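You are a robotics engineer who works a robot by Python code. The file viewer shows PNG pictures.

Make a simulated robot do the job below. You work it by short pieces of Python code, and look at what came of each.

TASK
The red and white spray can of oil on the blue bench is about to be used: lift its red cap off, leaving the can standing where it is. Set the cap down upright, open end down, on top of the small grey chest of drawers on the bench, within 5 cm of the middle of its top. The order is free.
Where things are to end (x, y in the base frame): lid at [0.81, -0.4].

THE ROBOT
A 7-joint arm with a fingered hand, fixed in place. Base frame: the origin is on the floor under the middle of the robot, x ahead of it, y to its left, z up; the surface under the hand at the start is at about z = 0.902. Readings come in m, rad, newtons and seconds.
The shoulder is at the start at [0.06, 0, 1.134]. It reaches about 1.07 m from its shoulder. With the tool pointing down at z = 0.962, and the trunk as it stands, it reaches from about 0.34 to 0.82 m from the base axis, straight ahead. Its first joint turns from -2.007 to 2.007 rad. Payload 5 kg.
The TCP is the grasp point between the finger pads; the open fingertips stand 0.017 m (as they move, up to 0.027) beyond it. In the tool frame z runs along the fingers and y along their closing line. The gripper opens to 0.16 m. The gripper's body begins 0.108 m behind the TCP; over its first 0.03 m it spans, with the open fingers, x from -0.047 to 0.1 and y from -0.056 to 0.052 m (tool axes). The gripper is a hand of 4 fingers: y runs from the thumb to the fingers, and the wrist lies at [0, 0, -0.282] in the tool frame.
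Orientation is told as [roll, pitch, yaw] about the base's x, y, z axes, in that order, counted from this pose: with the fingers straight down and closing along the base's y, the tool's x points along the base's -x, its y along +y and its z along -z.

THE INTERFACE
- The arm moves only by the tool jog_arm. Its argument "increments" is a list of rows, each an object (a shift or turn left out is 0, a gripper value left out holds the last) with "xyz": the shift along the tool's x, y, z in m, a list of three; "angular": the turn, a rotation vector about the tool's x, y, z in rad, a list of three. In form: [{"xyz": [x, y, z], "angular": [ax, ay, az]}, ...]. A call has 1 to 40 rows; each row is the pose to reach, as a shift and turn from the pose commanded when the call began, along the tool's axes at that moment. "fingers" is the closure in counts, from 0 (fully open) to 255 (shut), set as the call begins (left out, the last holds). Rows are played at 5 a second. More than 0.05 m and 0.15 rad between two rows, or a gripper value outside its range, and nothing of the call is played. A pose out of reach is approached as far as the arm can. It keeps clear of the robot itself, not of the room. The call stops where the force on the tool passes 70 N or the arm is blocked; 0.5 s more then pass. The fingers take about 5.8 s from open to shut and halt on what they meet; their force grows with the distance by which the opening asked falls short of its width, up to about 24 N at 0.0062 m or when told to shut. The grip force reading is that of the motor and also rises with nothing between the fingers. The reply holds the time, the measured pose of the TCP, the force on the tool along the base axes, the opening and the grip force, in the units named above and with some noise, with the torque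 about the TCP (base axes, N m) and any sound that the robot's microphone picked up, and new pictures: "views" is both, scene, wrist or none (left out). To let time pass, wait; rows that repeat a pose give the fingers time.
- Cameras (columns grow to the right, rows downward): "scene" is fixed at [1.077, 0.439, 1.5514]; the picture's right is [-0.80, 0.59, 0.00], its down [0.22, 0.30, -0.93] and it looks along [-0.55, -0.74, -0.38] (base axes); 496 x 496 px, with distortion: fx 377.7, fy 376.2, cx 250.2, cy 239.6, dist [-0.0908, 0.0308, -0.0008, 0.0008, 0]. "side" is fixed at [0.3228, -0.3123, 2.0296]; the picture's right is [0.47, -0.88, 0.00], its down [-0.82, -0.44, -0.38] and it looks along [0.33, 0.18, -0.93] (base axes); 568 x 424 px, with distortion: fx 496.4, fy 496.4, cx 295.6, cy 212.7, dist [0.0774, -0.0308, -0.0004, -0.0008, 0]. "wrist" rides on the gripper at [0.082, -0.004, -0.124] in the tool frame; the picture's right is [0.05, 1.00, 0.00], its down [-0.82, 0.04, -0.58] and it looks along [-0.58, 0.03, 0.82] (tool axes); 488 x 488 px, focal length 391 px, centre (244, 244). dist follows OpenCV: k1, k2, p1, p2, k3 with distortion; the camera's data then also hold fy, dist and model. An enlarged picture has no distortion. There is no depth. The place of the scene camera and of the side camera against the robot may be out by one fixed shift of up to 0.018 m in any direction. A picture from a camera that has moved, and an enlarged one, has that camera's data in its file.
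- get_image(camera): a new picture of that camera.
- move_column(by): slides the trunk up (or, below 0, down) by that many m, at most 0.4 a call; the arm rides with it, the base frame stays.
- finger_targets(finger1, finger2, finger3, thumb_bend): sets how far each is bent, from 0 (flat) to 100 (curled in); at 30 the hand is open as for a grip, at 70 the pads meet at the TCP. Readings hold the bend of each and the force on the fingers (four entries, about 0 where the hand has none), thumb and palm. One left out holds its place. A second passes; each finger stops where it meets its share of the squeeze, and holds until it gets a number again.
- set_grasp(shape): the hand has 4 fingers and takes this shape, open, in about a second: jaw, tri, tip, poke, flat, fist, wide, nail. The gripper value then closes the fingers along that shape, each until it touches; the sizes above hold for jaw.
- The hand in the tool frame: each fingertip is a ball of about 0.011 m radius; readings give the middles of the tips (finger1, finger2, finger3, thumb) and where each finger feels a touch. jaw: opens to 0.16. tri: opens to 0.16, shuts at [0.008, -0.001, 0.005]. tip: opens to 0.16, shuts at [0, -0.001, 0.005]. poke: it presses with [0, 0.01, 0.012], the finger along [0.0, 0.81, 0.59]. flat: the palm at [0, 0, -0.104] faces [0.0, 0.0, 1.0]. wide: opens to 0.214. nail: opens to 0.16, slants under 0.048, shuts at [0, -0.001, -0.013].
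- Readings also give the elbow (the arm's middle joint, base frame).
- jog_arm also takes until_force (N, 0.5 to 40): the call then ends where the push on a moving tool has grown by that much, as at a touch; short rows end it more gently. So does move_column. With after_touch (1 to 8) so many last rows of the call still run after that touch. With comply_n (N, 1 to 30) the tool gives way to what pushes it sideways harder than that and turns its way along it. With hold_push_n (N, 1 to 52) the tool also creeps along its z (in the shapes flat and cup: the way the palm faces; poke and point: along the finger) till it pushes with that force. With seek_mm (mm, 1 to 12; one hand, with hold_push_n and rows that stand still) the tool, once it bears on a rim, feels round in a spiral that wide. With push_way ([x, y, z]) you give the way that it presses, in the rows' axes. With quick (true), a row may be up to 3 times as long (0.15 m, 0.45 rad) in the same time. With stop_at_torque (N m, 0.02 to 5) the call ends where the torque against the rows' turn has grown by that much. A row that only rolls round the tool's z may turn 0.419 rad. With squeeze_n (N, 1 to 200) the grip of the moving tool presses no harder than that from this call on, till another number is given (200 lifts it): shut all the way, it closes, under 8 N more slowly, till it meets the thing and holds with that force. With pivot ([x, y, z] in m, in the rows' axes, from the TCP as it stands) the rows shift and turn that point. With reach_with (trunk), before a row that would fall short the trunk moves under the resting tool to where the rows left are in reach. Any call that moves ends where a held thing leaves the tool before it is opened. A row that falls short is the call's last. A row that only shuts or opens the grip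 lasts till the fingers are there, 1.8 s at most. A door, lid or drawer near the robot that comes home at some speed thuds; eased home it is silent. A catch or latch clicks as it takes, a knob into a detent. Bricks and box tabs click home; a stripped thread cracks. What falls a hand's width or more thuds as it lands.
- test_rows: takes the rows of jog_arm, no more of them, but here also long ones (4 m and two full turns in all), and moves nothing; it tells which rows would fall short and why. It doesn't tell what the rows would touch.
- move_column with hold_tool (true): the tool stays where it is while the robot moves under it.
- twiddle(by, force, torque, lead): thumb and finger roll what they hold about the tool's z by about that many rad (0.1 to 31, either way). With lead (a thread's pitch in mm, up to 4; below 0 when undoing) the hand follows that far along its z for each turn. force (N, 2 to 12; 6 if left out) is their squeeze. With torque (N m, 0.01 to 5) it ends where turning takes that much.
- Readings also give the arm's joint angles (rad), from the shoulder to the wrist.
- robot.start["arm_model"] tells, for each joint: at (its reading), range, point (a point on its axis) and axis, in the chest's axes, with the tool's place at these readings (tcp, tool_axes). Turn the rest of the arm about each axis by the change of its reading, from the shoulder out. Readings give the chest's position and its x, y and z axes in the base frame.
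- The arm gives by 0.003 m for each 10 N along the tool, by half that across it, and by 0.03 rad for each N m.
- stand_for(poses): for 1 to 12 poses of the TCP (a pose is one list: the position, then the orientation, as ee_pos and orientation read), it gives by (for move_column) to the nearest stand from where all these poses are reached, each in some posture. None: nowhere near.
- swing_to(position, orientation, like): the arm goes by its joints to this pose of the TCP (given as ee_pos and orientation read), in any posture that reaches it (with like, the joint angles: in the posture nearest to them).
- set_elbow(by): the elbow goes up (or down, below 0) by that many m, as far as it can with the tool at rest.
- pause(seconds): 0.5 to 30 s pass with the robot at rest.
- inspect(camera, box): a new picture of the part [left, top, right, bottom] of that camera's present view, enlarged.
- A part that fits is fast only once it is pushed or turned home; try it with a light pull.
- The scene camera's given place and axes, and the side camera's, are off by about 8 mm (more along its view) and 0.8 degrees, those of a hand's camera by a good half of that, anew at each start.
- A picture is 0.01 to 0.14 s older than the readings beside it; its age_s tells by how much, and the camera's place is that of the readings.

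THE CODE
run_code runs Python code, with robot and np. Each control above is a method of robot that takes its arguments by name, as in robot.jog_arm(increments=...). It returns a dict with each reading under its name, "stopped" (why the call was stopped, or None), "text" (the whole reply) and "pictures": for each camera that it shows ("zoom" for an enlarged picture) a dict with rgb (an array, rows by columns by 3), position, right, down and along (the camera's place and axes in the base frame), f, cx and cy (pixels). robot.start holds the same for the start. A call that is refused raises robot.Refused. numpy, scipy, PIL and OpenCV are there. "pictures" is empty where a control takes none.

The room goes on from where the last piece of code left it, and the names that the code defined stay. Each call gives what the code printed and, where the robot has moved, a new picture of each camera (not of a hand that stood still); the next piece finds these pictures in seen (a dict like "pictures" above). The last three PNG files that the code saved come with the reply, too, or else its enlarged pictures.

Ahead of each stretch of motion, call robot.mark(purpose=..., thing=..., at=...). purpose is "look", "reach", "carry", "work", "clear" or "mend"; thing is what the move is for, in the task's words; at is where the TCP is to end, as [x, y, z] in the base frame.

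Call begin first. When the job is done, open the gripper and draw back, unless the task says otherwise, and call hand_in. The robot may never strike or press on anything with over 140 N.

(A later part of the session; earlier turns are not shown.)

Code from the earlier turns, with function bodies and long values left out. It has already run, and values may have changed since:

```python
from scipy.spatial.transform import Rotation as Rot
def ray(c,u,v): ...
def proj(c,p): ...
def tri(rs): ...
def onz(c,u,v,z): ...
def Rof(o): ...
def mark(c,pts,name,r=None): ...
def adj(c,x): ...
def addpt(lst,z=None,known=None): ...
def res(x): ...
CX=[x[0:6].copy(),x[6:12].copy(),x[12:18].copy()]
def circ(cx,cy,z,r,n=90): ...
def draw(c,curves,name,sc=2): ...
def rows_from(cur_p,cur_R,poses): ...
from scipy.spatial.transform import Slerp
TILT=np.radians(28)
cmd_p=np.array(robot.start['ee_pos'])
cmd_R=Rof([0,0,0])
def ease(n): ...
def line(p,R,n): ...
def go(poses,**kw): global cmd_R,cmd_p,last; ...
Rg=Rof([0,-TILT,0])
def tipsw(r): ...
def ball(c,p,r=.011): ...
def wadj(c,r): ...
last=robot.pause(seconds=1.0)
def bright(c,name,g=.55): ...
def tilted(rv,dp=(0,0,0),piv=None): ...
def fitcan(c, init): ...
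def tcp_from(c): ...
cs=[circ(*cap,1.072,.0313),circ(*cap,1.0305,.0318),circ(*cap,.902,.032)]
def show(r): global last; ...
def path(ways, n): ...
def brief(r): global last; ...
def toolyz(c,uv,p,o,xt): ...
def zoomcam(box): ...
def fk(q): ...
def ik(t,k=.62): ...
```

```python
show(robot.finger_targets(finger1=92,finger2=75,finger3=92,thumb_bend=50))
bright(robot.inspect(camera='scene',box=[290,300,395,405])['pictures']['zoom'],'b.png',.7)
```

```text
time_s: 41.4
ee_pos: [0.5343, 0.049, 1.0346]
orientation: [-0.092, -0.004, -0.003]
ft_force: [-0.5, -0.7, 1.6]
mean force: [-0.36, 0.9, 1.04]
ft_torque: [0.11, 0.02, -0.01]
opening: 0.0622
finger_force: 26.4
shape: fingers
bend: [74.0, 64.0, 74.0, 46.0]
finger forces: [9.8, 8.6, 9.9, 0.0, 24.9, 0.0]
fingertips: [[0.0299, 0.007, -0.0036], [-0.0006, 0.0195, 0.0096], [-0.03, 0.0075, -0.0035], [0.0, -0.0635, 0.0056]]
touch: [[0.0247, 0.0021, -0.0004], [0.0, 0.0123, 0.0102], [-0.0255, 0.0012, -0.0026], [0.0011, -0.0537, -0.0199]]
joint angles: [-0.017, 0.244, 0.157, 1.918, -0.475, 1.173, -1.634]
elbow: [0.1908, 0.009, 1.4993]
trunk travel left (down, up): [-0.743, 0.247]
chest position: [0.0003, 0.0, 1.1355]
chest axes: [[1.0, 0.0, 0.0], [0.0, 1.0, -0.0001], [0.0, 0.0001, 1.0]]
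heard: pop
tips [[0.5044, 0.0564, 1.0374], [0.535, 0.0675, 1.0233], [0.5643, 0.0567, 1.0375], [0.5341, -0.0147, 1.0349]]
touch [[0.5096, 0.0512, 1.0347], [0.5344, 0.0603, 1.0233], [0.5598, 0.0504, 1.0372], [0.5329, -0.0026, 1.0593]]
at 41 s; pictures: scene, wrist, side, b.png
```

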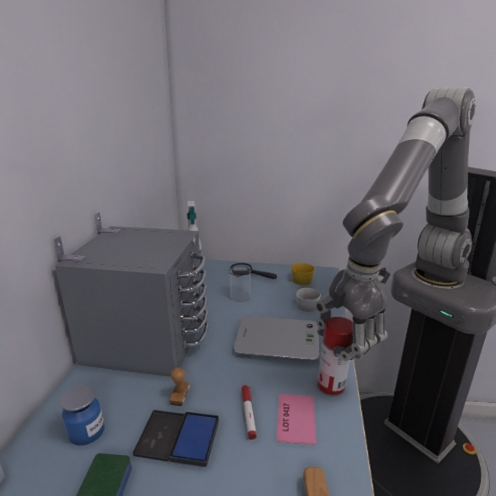

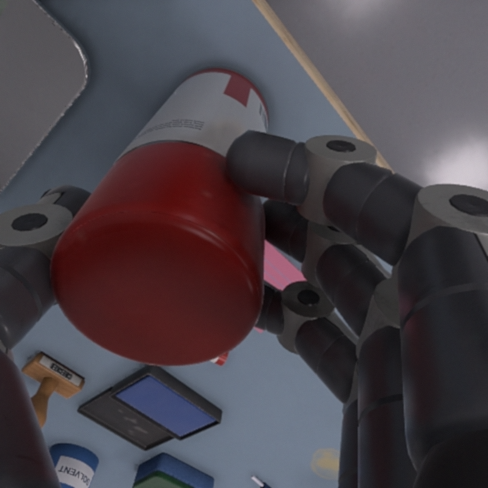

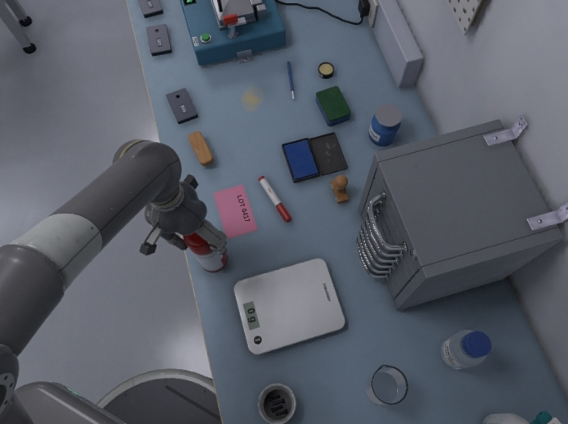

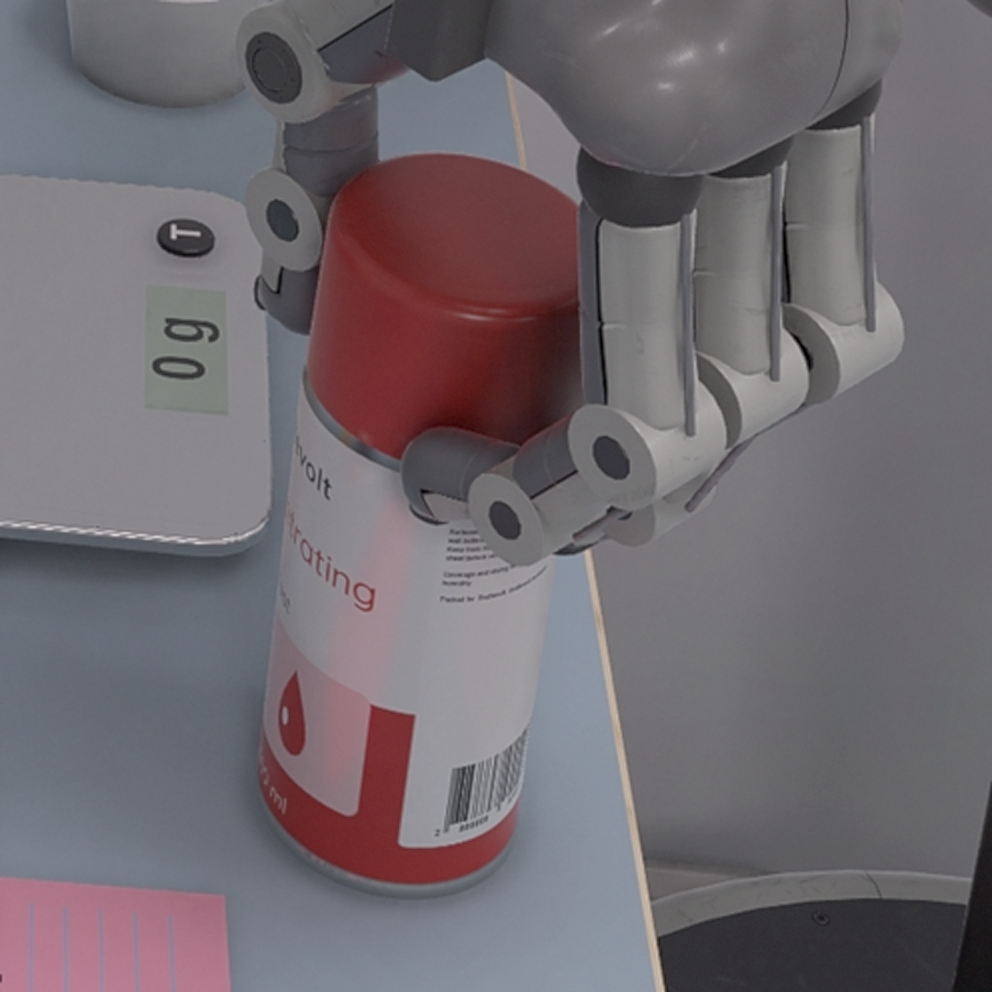

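```python
robot.mark(purpose='reach',thing='red cap, now loose: take the leaning grip that reaches the chest',at=[.532,.025,1.059])
show(robot.finger_targets(finger1=42,finger2=42,finger3=42,thumb_bend=42))
z=robot.inspect(camera='scene',box=[290,300,395,405])
a=adj(z['pictures']['zoom'],CX[0]);draw(a,cs,'c.png')
g=robot.get_image(camera='wrist')
w=wadj(g['pictures']['wrist'],last);draw(w,cs+[ball(w,p) for p in tipsw(last)],'w.png')
```

```text
time_s: 42.7
ee_pos: [0.5343, 0.0488, 1.0343]
orientation: [-0.097, -0.005, -0.004]
ft_force: [-0.9, -1.2, 0.1]
mean force: [-0.03, -0.22, 0.62]
ft_torque: [-0.01, 0.03, 0.0]
opening: 0.1051
finger_force: 0.8
shape: fingers
bend: [52.0, 50.0, 52.0, 44.0]
finger forces: [0.0, 0.0, 0.0, 0.0, 0.8, 0.0]
fingertips: [[0.0292, 0.0466, 0.0045], [0.0, 0.0498, 0.0102], [-0.0302, 0.0456, 0.006], [-0.0003, -0.0696, 0.0038]]
touch: [-, -, -, [0.0011, -0.0571, -0.0231]]
joint angles: [-0.021, 0.244, 0.157, 1.918, -0.482, 1.173, -1.627]
elbow: [0.1908, 0.009, 1.4993]
trunk travel left (down, up): [-0.743, 0.247]
chest position: [0.0004, -0.0001, 1.1355]
chest axes: [[1.0, 0.0, 0.0], [0.0, 1.0, 0.0], [0.0, 0.0, 1.0]]
tips [[0.5053, 0.0949, 1.0252], [0.5346, 0.0974, 1.0193], [0.5647, 0.0935, 1.0241], [0.5343, -0.0208, 1.0373]]
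touch [None, None, None, [0.5328, -0.0058, 1.0628]]
at 43 s; pictures: scene, wrist, side, c.png, w.png
```

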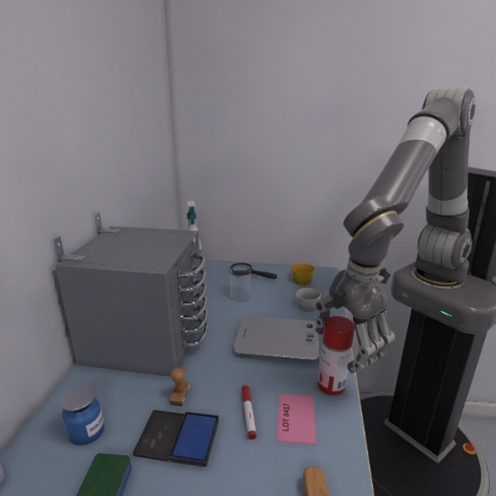

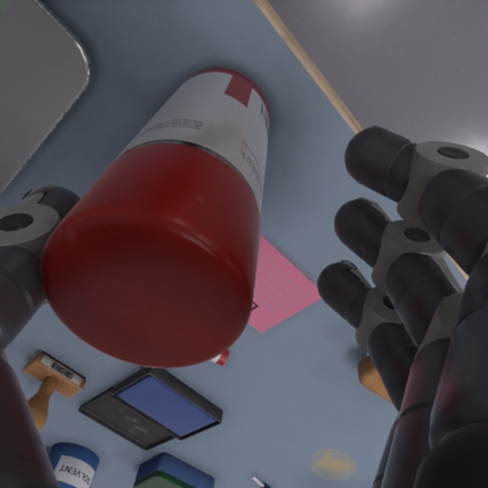

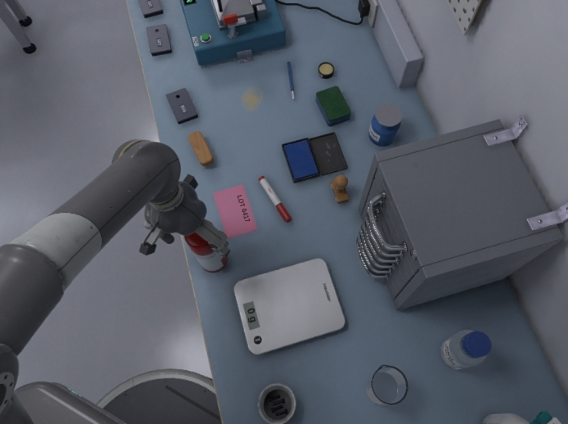

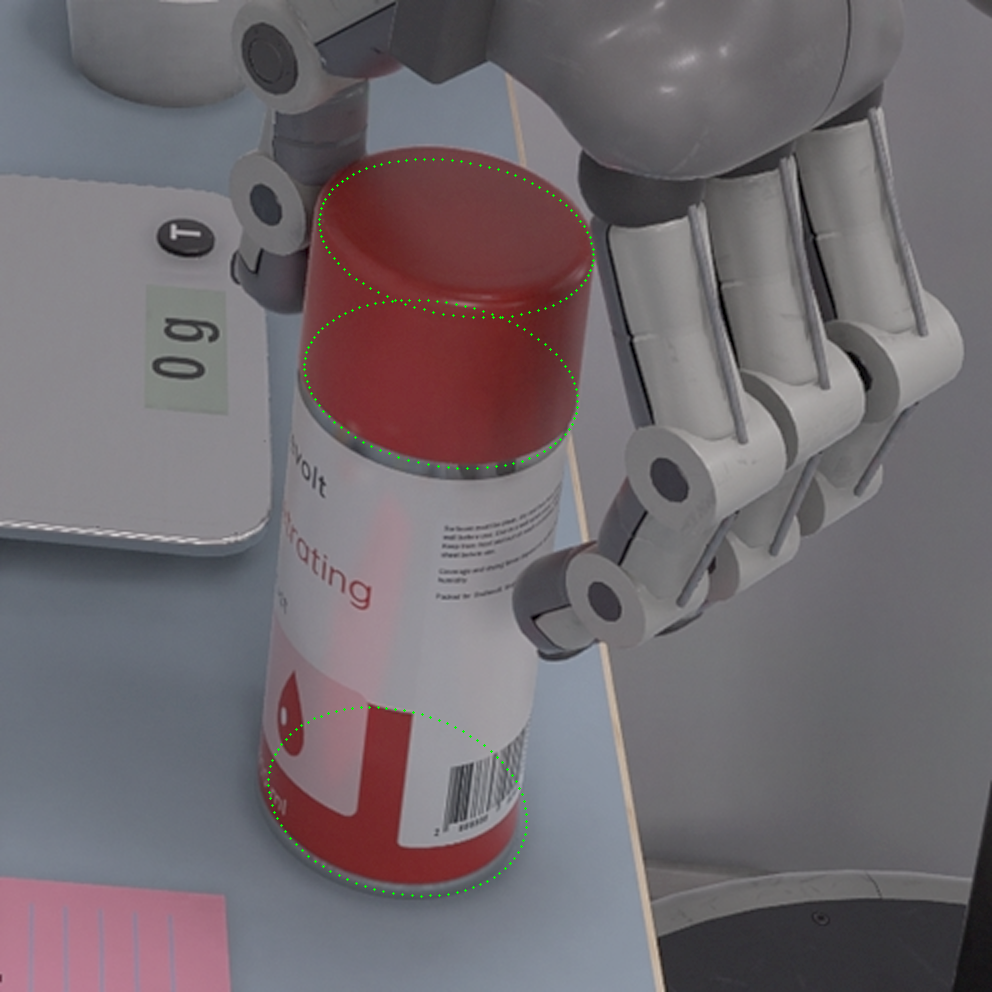

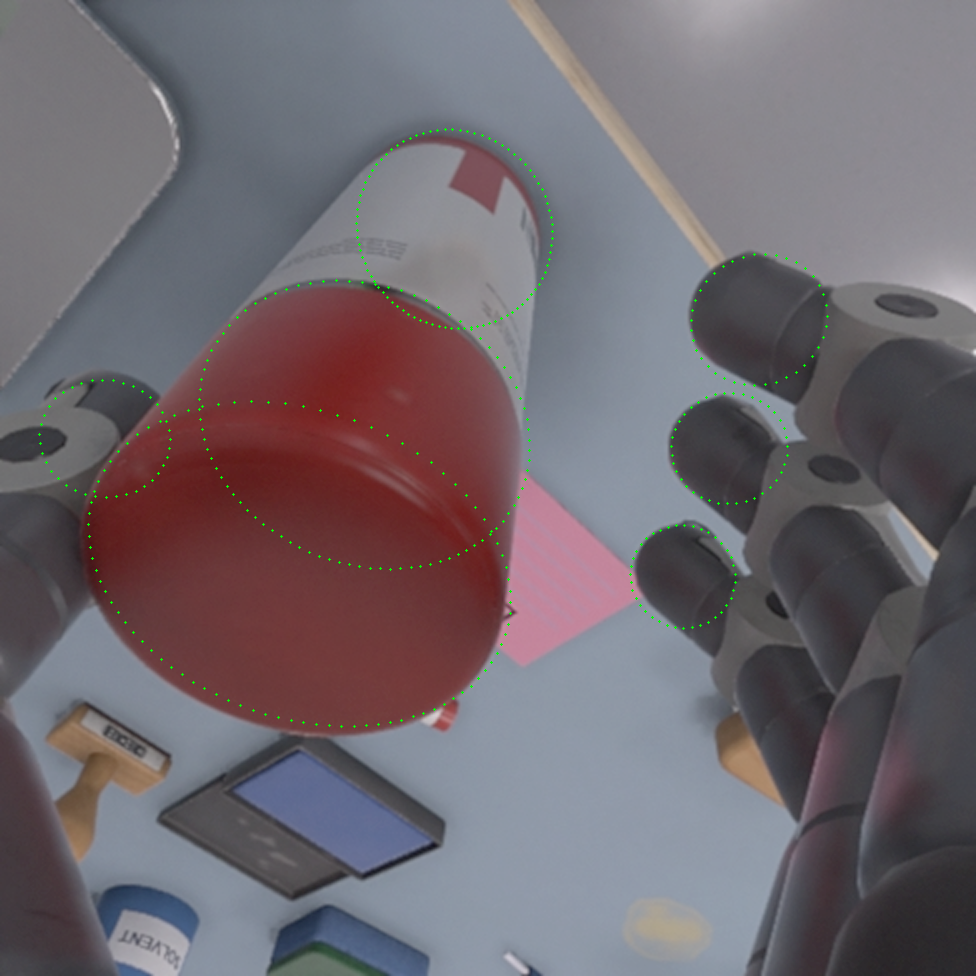

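```python
pg2=np.array([.5298,.0235,1.0585])
ps=path([([.533,.038,1.037],Rof([-.06,-.08,0])),(pg2,Rg)],9)
print(robot.test_rows(increments=rows_from(cmd_p,cmd_R,ps))['text'])
go(ps)
cap=np.array([.5338,.0225])
cs=[circ(*cap,1.072,.0313),circ(*cap,1.0305,.0318),circ(*cap,.902,.032)]
a=adj(robot.inspect(camera='scene',box=[290,300,395,405])['pictures']['zoom'],CX[0]);draw(a,cs+[ball(a,p) for p in tipsw(last)],'c.png')
g=robot.get_image(camera='wrist');print([v.round(4) for v in tcp_from(g['pictures']['wrist'])])
w=wadj(g['pictures']['wrist'],last);draw(w,cs+[ball(w,p) for p in tipsw(last)],'w.png')
```

```text
every row is in reach
fingertips at the last pose, as now bent (base frame): [[0.507, 0.074, 1.04], [0.536, 0.076, 1.05], [0.561, 0.074, 1.067], [0.533, -0.046, 1.057]]
time_s: 45.0
ee_pos: [0.5309, 0.0233, 1.0592]
orientation: [-0.01, -0.494, 0.003]
ft_force: [0.6, -0.3, -1.3]
ft_torque: [0.05, -0.02, 0.03]
opening: 0.1232
finger_force: 0.0
shape: fingers
bend: [42.0, 42.0, 42.0, 42.0]
finger forces: [0.0, 0.0, 0.1, 0.1, 0.1, 0.1]
fingertips: [[0.0302, 0.0658, 0.0058], [0.0003, 0.0664, 0.0059], [-0.0301, 0.0662, 0.0062], [0.0002, -0.0695, 0.004]]
joint angles: [0.054, -0.082, 0.124, 2.33, -0.202, 0.468, -1.546]
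elbow: [0.0677, 0.0052, 1.5206]
joints allow a turn about the tool's z of: [5.236, -1.396]
trunk travel left (down, up): [-0.743, 0.247]
chest position: [0.0005, 0.0, 1.1355]
chest axes: [[1.0, 0.0, -0.0002], [0.0, 1.0, -0.0001], [0.0002, 0.0001, 1.0]]
tips [[ 0.5072  0.089   1.0392]
 [ 0.5335  0.0896  1.0533]
 [ 0.5605  0.0895  1.0674]
 [ 0.5325 -0.0462  1.0562]]
[array([0.5306, 0.0238, 1.0582]), array([-0.0076, -0.4926,  0.0024])]
at 45 s; pictures: scene, wrist, side, c.png, w.png
```

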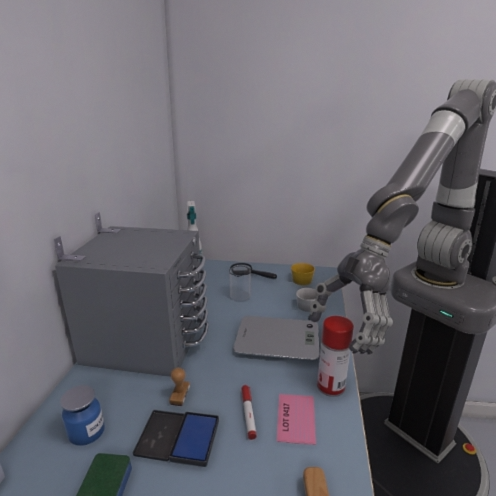

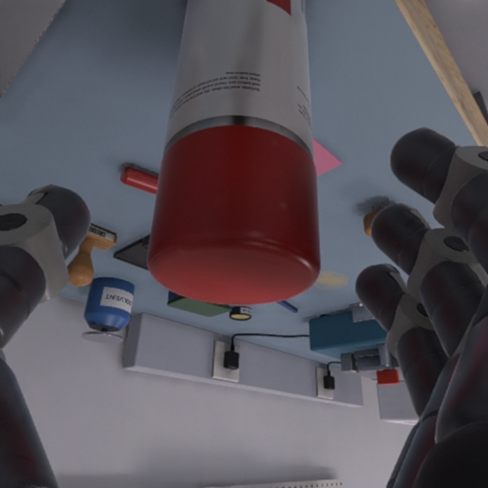

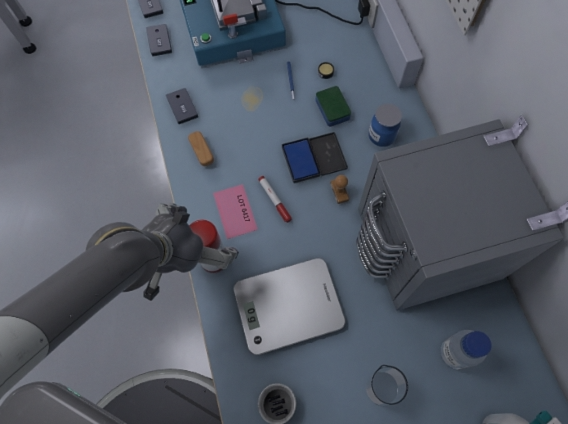

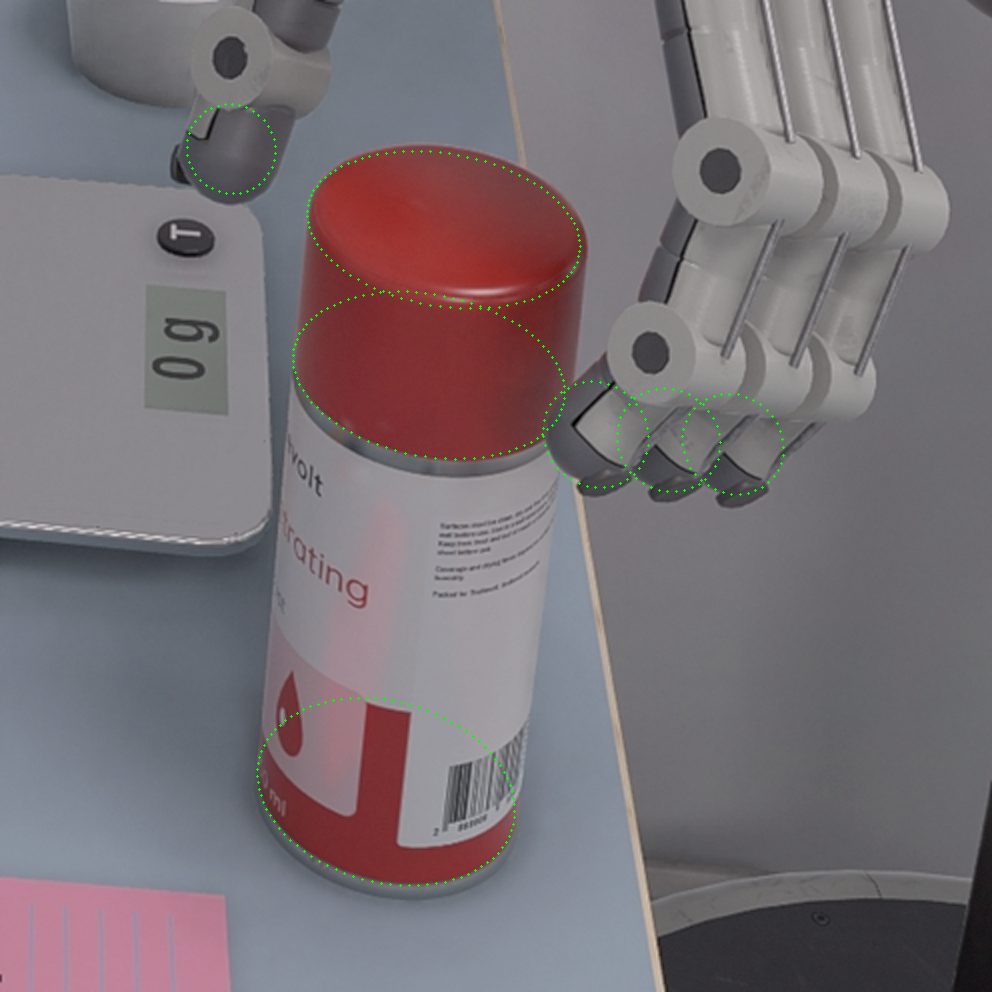

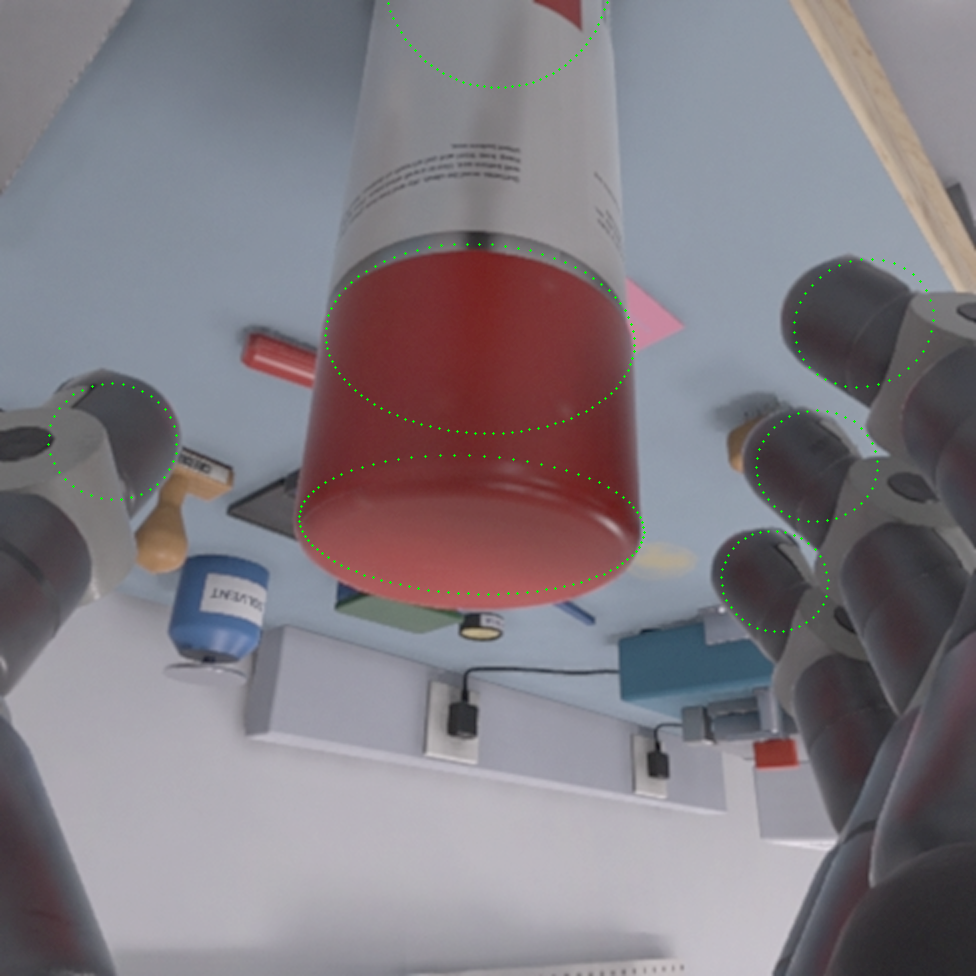

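```python
go([(cmd_p,Rg)]*11,fingers=255,squeeze_n=6)
if min(last['finger forces'][:3])<.8: show(robot.pause(seconds=.6))
r_grip=last
if min(last['finger forces'][:3])>=.8:
    robot.mark(purpose='work',thing='red cap: lift it off the can',at=[.531,.0235,1.072])
    go(line(pg2+[0,0,.013],Rg,5))
z=robot.inspect(camera='scene',box=[290,300,395,405])
```

```text
time_s: 50.0
ee_pos: [0.5307, 0.0231, 1.0594]
orientation: [-0.01, -0.492, 0.005]
ft_force: [-0.6, 0.0, 0.1]
mean force: [0.06, 0.04, 0.08]
ft_torque: [0.04, 0.02, -0.01]
opening: 0.0546
finger_force: 6.2
shape: jaw
bend: [59.0, 54.0, 59.0, 56.0]
finger forces: [1.4, 2.1, 2.2, 0.1, 5.9, 0.1]
fingertips: [[0.0298, 0.0332, 0.0058], [0.0005, 0.0428, 0.0071], [-0.0307, 0.0324, 0.0064], [-0.0001, -0.0412, 0.0042]]
touch: [[0.0244, 0.0271, 0.0095], [0.0002, 0.0337, 0.0064], [-0.025, 0.0269, 0.0039], [-0.0001, -0.0313, 0.0041]]
joint angles: [0.054, -0.082, 0.124, 2.33, -0.202, 0.469, -1.548]
elbow: [0.0683, 0.004, 1.5241]
joints allow a turn about the tool's z of: [5.236, -1.396]
trunk travel left (down, up): [-0.743, 0.247]
chest position: [0.0003, 0.0, 1.1355]
chest axes: [[1.0, 0.0, 0.0], [0.0, 1.0, -0.0001], [0.0, 0.0001, 1.0]]
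tips [[ 0.5072  0.0561  1.0399]
 [ 0.5336  0.0658  1.0525]
 [ 0.5608  0.0556  1.068 ]
 [ 0.5328 -0.0181  1.0561]]
time_s: 51.3
ee_pos: [0.5324, 0.0232, 1.0727]
orientation: [-0.01, -0.492, 0.005]
ft_force: [0.6, -0.3, 0.0]
ft_torque: [0.01, 0.03, 0.01]
opening: 0.0546
finger_force: 5.9
shape: jaw
bend: [59.0, 54.0, 59.0, 56.0]
finger forces: [1.3, 2.0, 2.2, 0.1, 5.9, 0.0]
fingertips: [[0.0298, 0.0332, 0.0058], [0.0005, 0.0428, 0.0071], [-0.0307, 0.0324, 0.0064], [-0.0001, -0.0412, 0.0042]]
touch: [[0.0241, 0.0271, 0.0087], [0.0011, 0.0344, 0.007], [-0.0253, 0.027, 0.0047], [0.0002, -0.0301, 0.0048]]
joint angles: [0.051, -0.103, 0.119, 2.311, -0.202, 0.515, -1.573]
elbow: [0.0607, 0.0039, 1.5235]
joints allow a turn about the tool's z of: [5.236, -1.396]
trunk travel left (down, up): [-0.743, 0.247]
chest position: [0.0003, 0.0, 1.1355]
chest axes: [[1.0, 0.0, 0.0], [0.0, 1.0, -0.0001], [0.0, 0.0001, 1.0]]
tips [[ 0.5089  0.0562  1.0532]
 [ 0.5353  0.0659  1.0658]
 [ 0.5625  0.0557  1.0813]
 [ 0.5345 -0.018   1.0694]]
at 51 s; pictures: scene, wrist, side, 126_zoom.png
```

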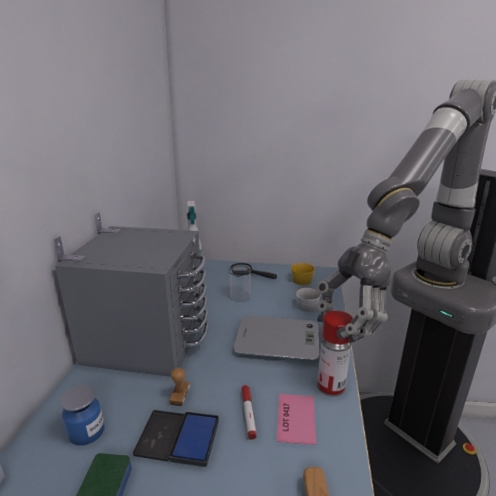

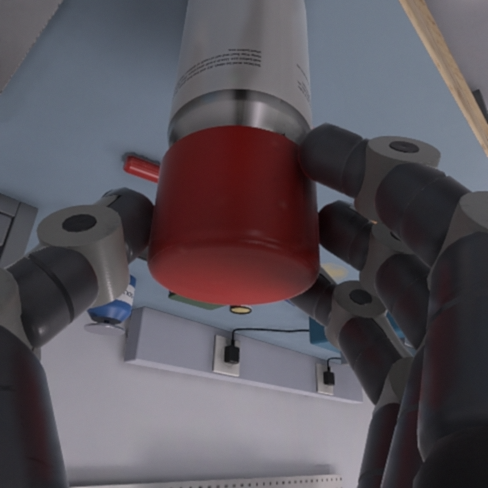

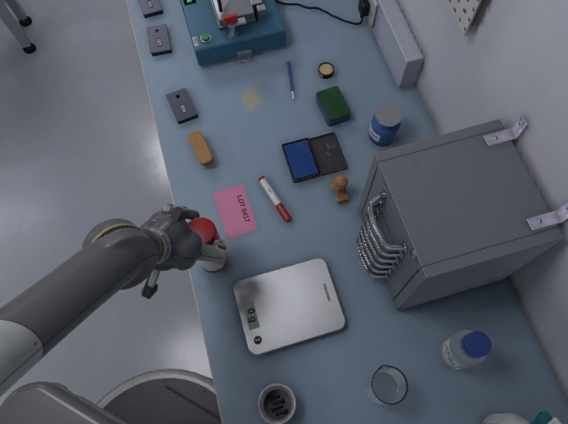

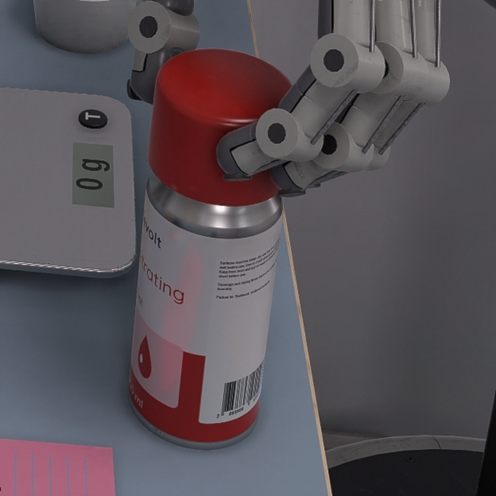

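```python
robot.mark(purpose='carry',thing='red cap, to the top of the grey chest of drawers',at=[.807,-.399,1.211])
z_before=last['ee_pos'][2]
show(robot.move_column(by=.19))
cmd_p=cmd_p+[0,0,.19]
Rp=Rof([0,-TILT,-.49])
ps=path([([.70,-.17,1.275],Rof([0,-TILT,-.25])),([.80,-.385,1.25],Rp),([.8065,-.399,1.225],Rp)],20)
print(robot.test_rows(increments=rows_from(cmd_p,cmd_R,ps+[(np.array([.8065,-.399,1.205]),Rp)]))['text'])
print(np.array([p for p,_ in ps]).round(3), max(np.linalg.norm(np.diff([p for p,_ in ps],axis=0),axis=1)))
z=robot.inspect(camera='scene',box=[270,215,450,405])
```

```text
time_s: 54.2
ee_pos: [0.5312, 0.0226, 1.2627]
orientation: [-0.01, -0.492, 0.003]
ft_force: [0.8, 0.8, 0.6]
ft_torque: [0.01, 0.0, -0.01]
opening: 0.0546
finger_force: 5.9
shape: jaw
bend: [59.0, 54.0, 59.0, 56.0]
finger forces: [1.3, 2.0, 2.3, 0.0, 5.8, 0.0]
fingertips: [[0.0298, 0.0332, 0.0058], [0.0005, 0.0428, 0.0071], [-0.0307, 0.0324, 0.0064], [-0.0001, -0.0412, 0.0042]]
touch: [[0.0243, 0.0272, 0.0091], [0.0006, 0.0335, 0.0071], [-0.0251, 0.0273, 0.0044], [-0.0003, -0.0316, 0.0034]]
joint angles: [0.063, -0.103, 0.131, 2.313, -0.199, 0.513, -1.574]
elbow: [0.0579, 0.0027, 1.7132]
trunk travel left (down, up): [-0.933, 0.057]
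chest position: [0.0004, -0.0005, 1.324]
chest axes: [[1.0, 0.0, 0.0], [0.0, 1.0, -0.0001], [0.0, 0.0001, 1.0]]
tips [[0.5077, 0.0557, 1.2432], [0.5342, 0.0653, 1.2558], [0.5613, 0.055, 1.2713], [0.5332, -0.0186, 1.2594]]
touch [[0.5141, 0.0497, 1.243], [0.5341, 0.056, 1.2559], [0.5554, 0.0499, 1.2704], [0.533, -0.009, 1.2601]]
every row is in reach
fingertips at the last pose, as now bent (base frame): [[0.802, -0.361, 1.191], [0.831, -0.365, 1.205], [0.849, -0.386, 1.22], [0.789, -0.439, 1.208]]
[[ 0.533  0.021  1.262]
 [ 0.541  0.014  1.263]
 [ 0.554  0.002  1.265]
 [ 0.571 -0.014  1.268]
 [ 0.591 -0.034  1.27 ]
 [ 0.613 -0.057  1.272]
 [ 0.636 -0.083  1.273]
 [ 0.659 -0.111  1.274]
 [ 0.681 -0.141  1.275]
 [ 0.702 -0.173  1.275]
 [ 0.721 -0.208  1.274]
 [ 0.739 -0.245  1.273]
 [ 0.756 -0.281  1.27 ]
 [ 0.77  -0.314  1.266]
 [ 0.782 -0.342  1.261]
 [ 0.791 -0.365  1.256]
 [ 0.798 -0.381  1.251]
 [ 0.803 -0.391  1.242]
 [ 0.806 -0.397  1.229]
 [ 0.806 -0.399  1.225]] 0.04117078642722424
at 54 s; pictures: scene, wrist, side, 130_zoom.png
```

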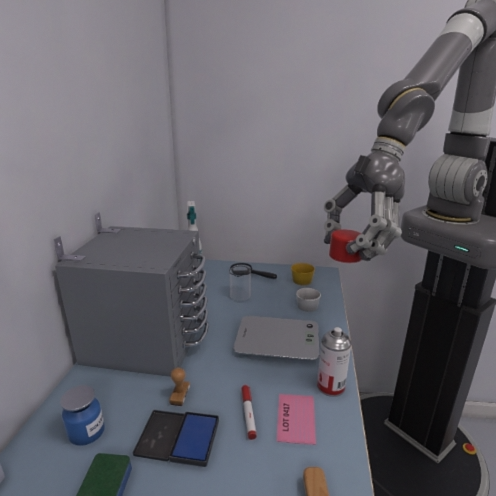

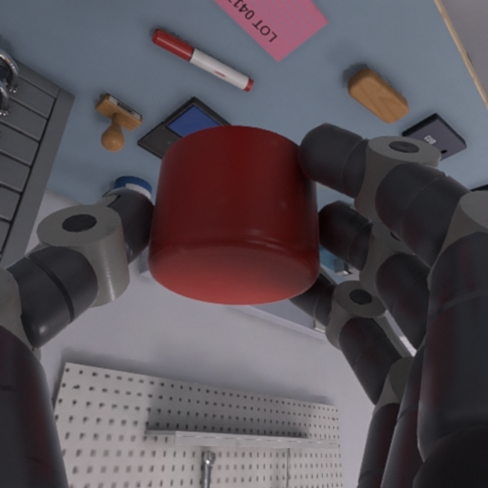

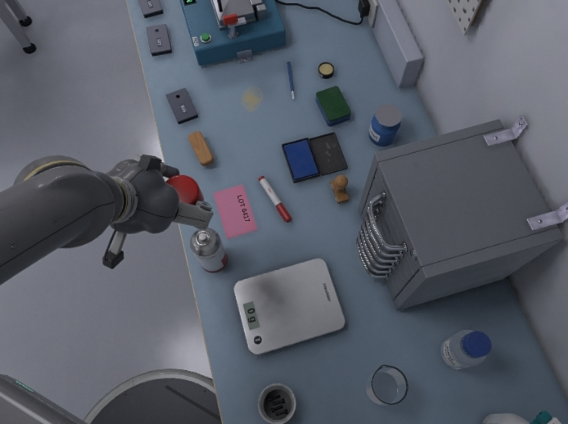

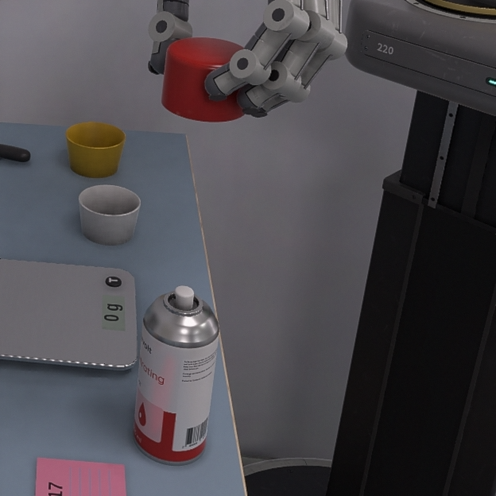

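```python
go(ps)
a=adj(robot.inspect(camera='scene',box=[85,180,195,290])['pictures']['zoom'],CX[0])
draw(a,[circ(.81,-.40,1.1805,.032)]+[ball(a,p) for p in tipsw(last)],'c.png')
```

```text
time_s: 58.6
ee_pos: [0.8082, -0.4012, 1.2306]
orientation: [-0.007, -0.497, -0.486]
ft_force: [0.1, 0.7, -0.3]
ft_torque: [0.03, 0.02, 0.02]
opening: 0.0545
finger_force: 5.9
shape: jaw
bend: [59.0, 54.0, 59.0, 55.0]
finger forces: [1.2, 2.7, 2.2, 0.0, 6.2, 0.0]
fingertips: [[0.0298, 0.0332, 0.0058], [-0.0001, 0.0415, 0.0063], [-0.0307, 0.0324, 0.0064], [-0.0001, -0.0412, 0.0042]]
touch: [[0.0236, 0.0259, 0.01], [-0.0002, 0.0332, 0.0075], [-0.0249, 0.0263, 0.0032], [-0.0005, -0.0323, 0.0037]]
joint angles: [0.461, 0.881, -0.065, 0.948, -0.19, 0.953, -1.857]
elbow: [0.35, -0.1451, 1.5399]
joints allow a turn about the tool's z of: [5.411, -1.396]
trunk travel left (down, up): [-0.933, 0.057]
chest position: [0.0005, -0.0007, 1.324]
chest axes: [[1.0, 0.0, -0.0001], [0.0, 1.0, 0.0001], [0.0001, -0.0001, 1.0]]
tips [[ 0.8031 -0.361   1.2111]
 [ 0.8304 -0.3661  1.2249]
 [ 0.85   -0.3867  1.2394]
 [ 0.7907 -0.4386  1.2272]]
at 59 s; pictures: scene, wrist, side, c.png
```

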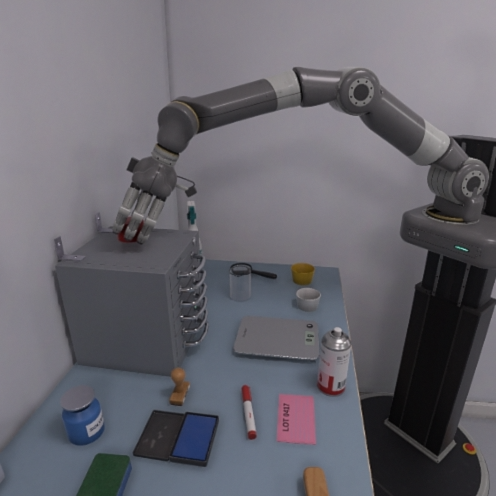

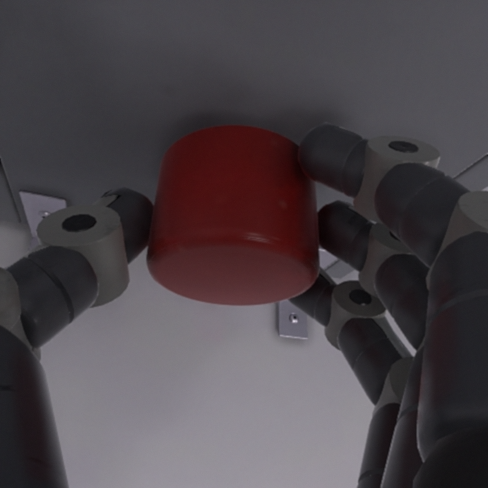

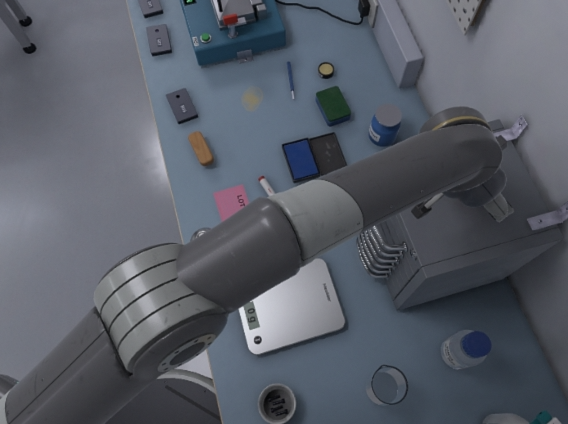

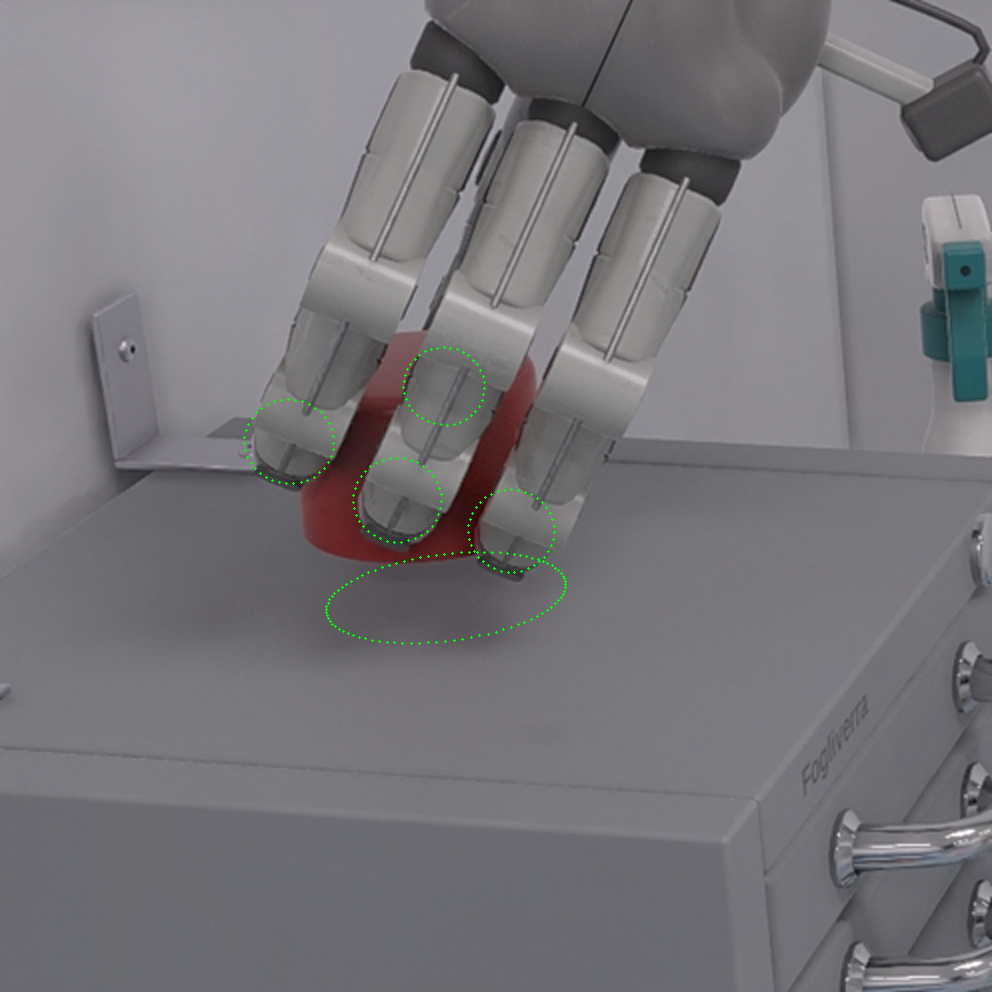

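```python
print([v.round(4) for v in tcp_from(seen['wrist'])])
Rp2=Rof([0,-TILT+.05,-.49])
sl=Slerp([0,1],Rot.from_matrix([Rp,Rp2]))
ps=[(np.array([.806,-.398,zz]),sl(min(1,(i+1)/4)).as_matrix()) for i,zz in enumerate([1.222,1.218,1.215,1.213,1.2115,1.21,1.2085,1.207,1.2055,1.204,1.2025])]
print(robot.test_rows(increments=rows_from(cmd_p,cmd_R,ps))['text'])
go(ps,until_force=2)
a=adj(robot.inspect(camera='scene',box=[100,200,170,270])['pictures']['zoom'],CX[0])
draw(a,[circ(.81,-.40,1.1805,.032)],'c.png')
```

```text
[array([ 0.8089, -0.4009,  1.2296]), array([-0.004 , -0.496 , -0.4859])]
every row is in reach
fingertips at the last pose, as now bent (base frame): [[0.801, -0.359, 1.19], [0.829, -0.364, 1.203], [0.849, -0.385, 1.216], [0.788, -0.438, 1.205]]
time_s: 61.0
ee_pos: [0.8075, -0.4002, 1.2134]
orientation: [-0.006, -0.446, -0.492]
ft_force: [0.3, -1.0, 0.8]
ft_torque: [0.02, 0.04, -0.01]
opening: 0.0545
finger_force: 6.3
shape: jaw
bend: [59.0, 54.0, 59.0, 55.0]
finger forces: [2.2, 2.7, 2.1, 0.0, 6.2, 0.1]
fingertips: [[0.0298, 0.0332, 0.0058], [-0.0001, 0.0415, 0.0063], [-0.0307, 0.0324, 0.0064], [-0.0001, -0.0412, 0.0042]]
touch: [[0.0306, 0.0294, 0.0136], [-0.0006, 0.0329, 0.0066], [-0.0247, 0.0261, 0.0042], [0.0002, -0.0317, 0.0039]]
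joint angles: [0.456, 0.935, -0.075, 0.874, -0.213, 1.038, -1.871]
elbow: [0.3553, -0.15, 1.5249]
joints allow a turn about the tool's z of: [5.411, -1.222]
trunk travel left (down, up): [-0.934, 0.056]
chest position: [0.0004, -0.0006, 1.324]
chest axes: [[1.0, 0.0, 0.0], [0.0, 1.0, 0.0], [0.0, 0.0, 1.0]]
stopped in row 9: the force on the tool changed by as much as was asked; the commanded pose now lies on the row's line, as far along as the tool got
tips [[ 0.8018 -0.3595  1.1951]
 [ 0.8297 -0.365   1.2075]
 [ 0.8497 -0.3861  1.2207]
 [ 0.7896 -0.4374  1.2099]]
at 61 s; pictures: scene, wrist, side, c.png
```

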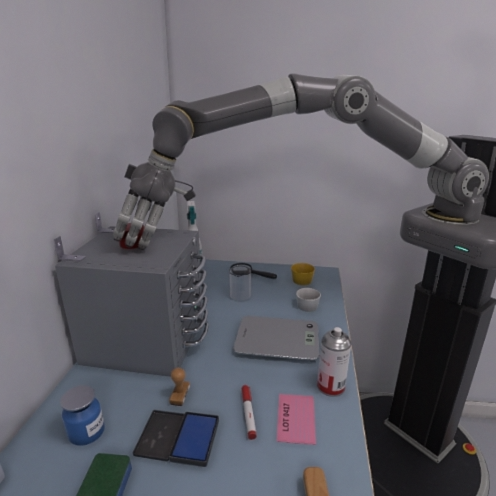

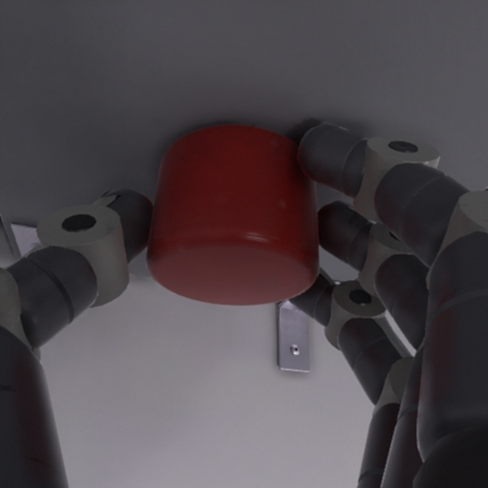

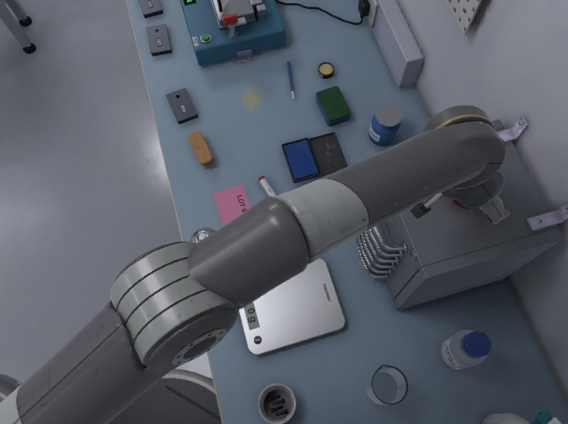

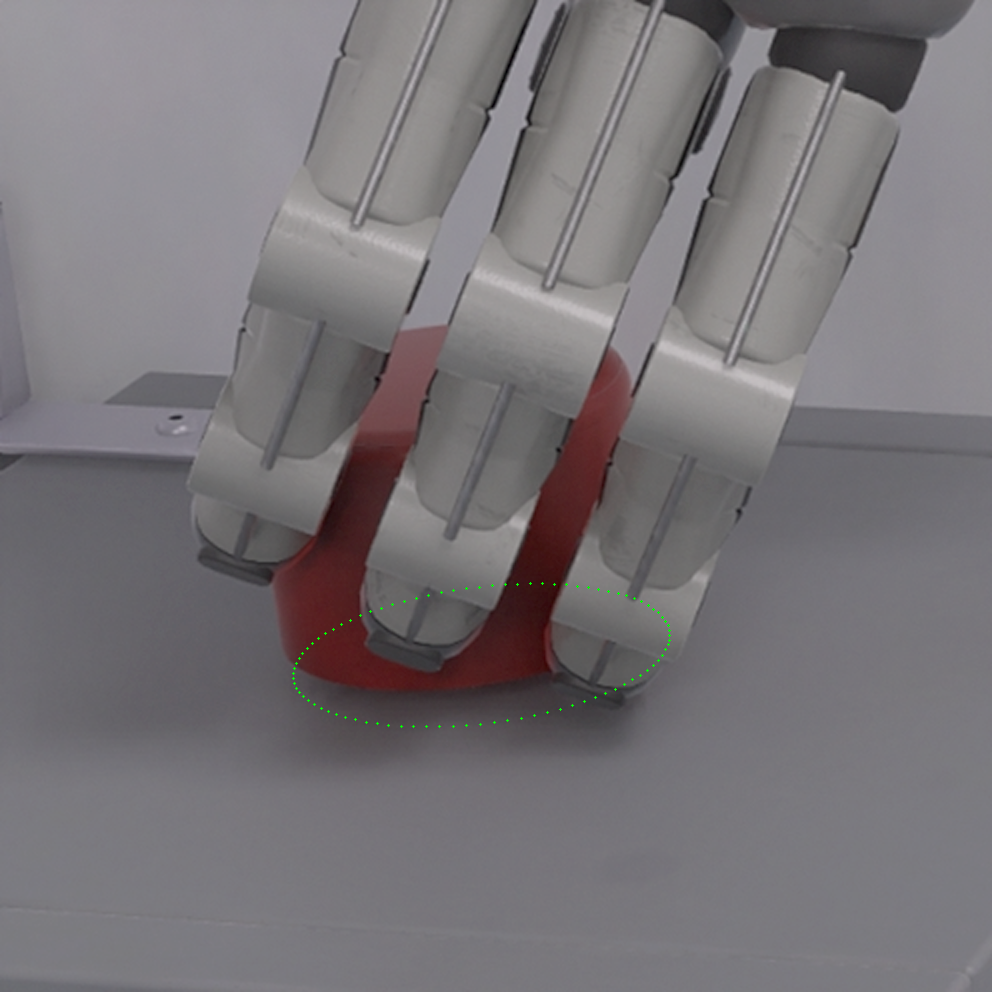

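```python
end=np.array([.72,-.353,1.34])
robot.mark(purpose='clear',thing='red cap on the chest of drawers',at=end.tolist())
ps=[(cmd_p.copy(),cmd_R.copy())]*3+path([(cmd_p+[-.012,.0065,.055],cmd_R),(end,cmd_R)],9)
print(robot.test_rows(increments=rows_from(cmd_p,cmd_R,ps))['text'])
go(ps,fingers=70)
a=adj(robot.inspect(camera='scene',box=[95,195,175,275])['pictures']['zoom'],CX[0])
b=adj(robot.inspect(camera='side',box=[365,110,568,300])['pictures']['zoom'],CX[1])
cc=[circ(.81,-.40,1.1815,.032),circ(.81,-.40,1.2235,.0313)]
draw(a,cc,'a.png');draw(b,cc,'b.png')
c=adj(robot.inspect(camera='scene',box=[290,305,390,405])['pictures']['zoom'],CX[0]);draw(c,[circ(.526,.028,.902,.032)],'c.png')
```

```text
every row is in reach
fingertips at the last pose, as now bent (base frame): [[0.713, -0.312, 1.323], [0.741, -0.317, 1.336], [0.761, -0.338, 1.348], [0.701, -0.391, 1.338]]
time_s: 65.1
ee_pos: [0.7196, -0.3542, 1.3408]
orientation: [-0.007, -0.447, -0.493]
ft_force: [-1.0, 0.6, -0.4]
ft_torque: [0.01, -0.01, -0.01]
opening: 0.1171
finger_force: 0.0
shape: jaw
bend: [41.0, 41.0, 41.0, 40.0]
finger forces: [0.1, 0.1, 0.0, 0.0, 0.0, 0.1]
fingertips: [[0.0302, 0.0697, 0.0057], [0.0007, 0.0688, 0.0057], [-0.0294, 0.0688, 0.0064], [-0.0001, -0.0701, 0.0053]]
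joint angles: [0.436, 0.543, -0.082, 1.232, -0.246, 1.079, -1.883]
elbow: [0.2744, -0.1025, 1.6345]
joints allow a turn about the tool's z of: [5.76, -1.222]
trunk travel left (down, up): [-0.934, 0.056]
chest position: [0.0007, -0.0008, 1.324]
chest axes: [[1.0, 0.0, -0.0002], [0.0, 1.0, 0.0001], [0.0002, -0.0001, 1.0]]
tips [[ 0.7309 -0.2812  1.3222]
 [ 0.7539 -0.2946  1.3349]
 [ 0.7781 -0.3076  1.3473]
 [ 0.6883 -0.417   1.3365]]
at 65 s; pictures: scene, wrist, side, a.png, b.png, c.png
```

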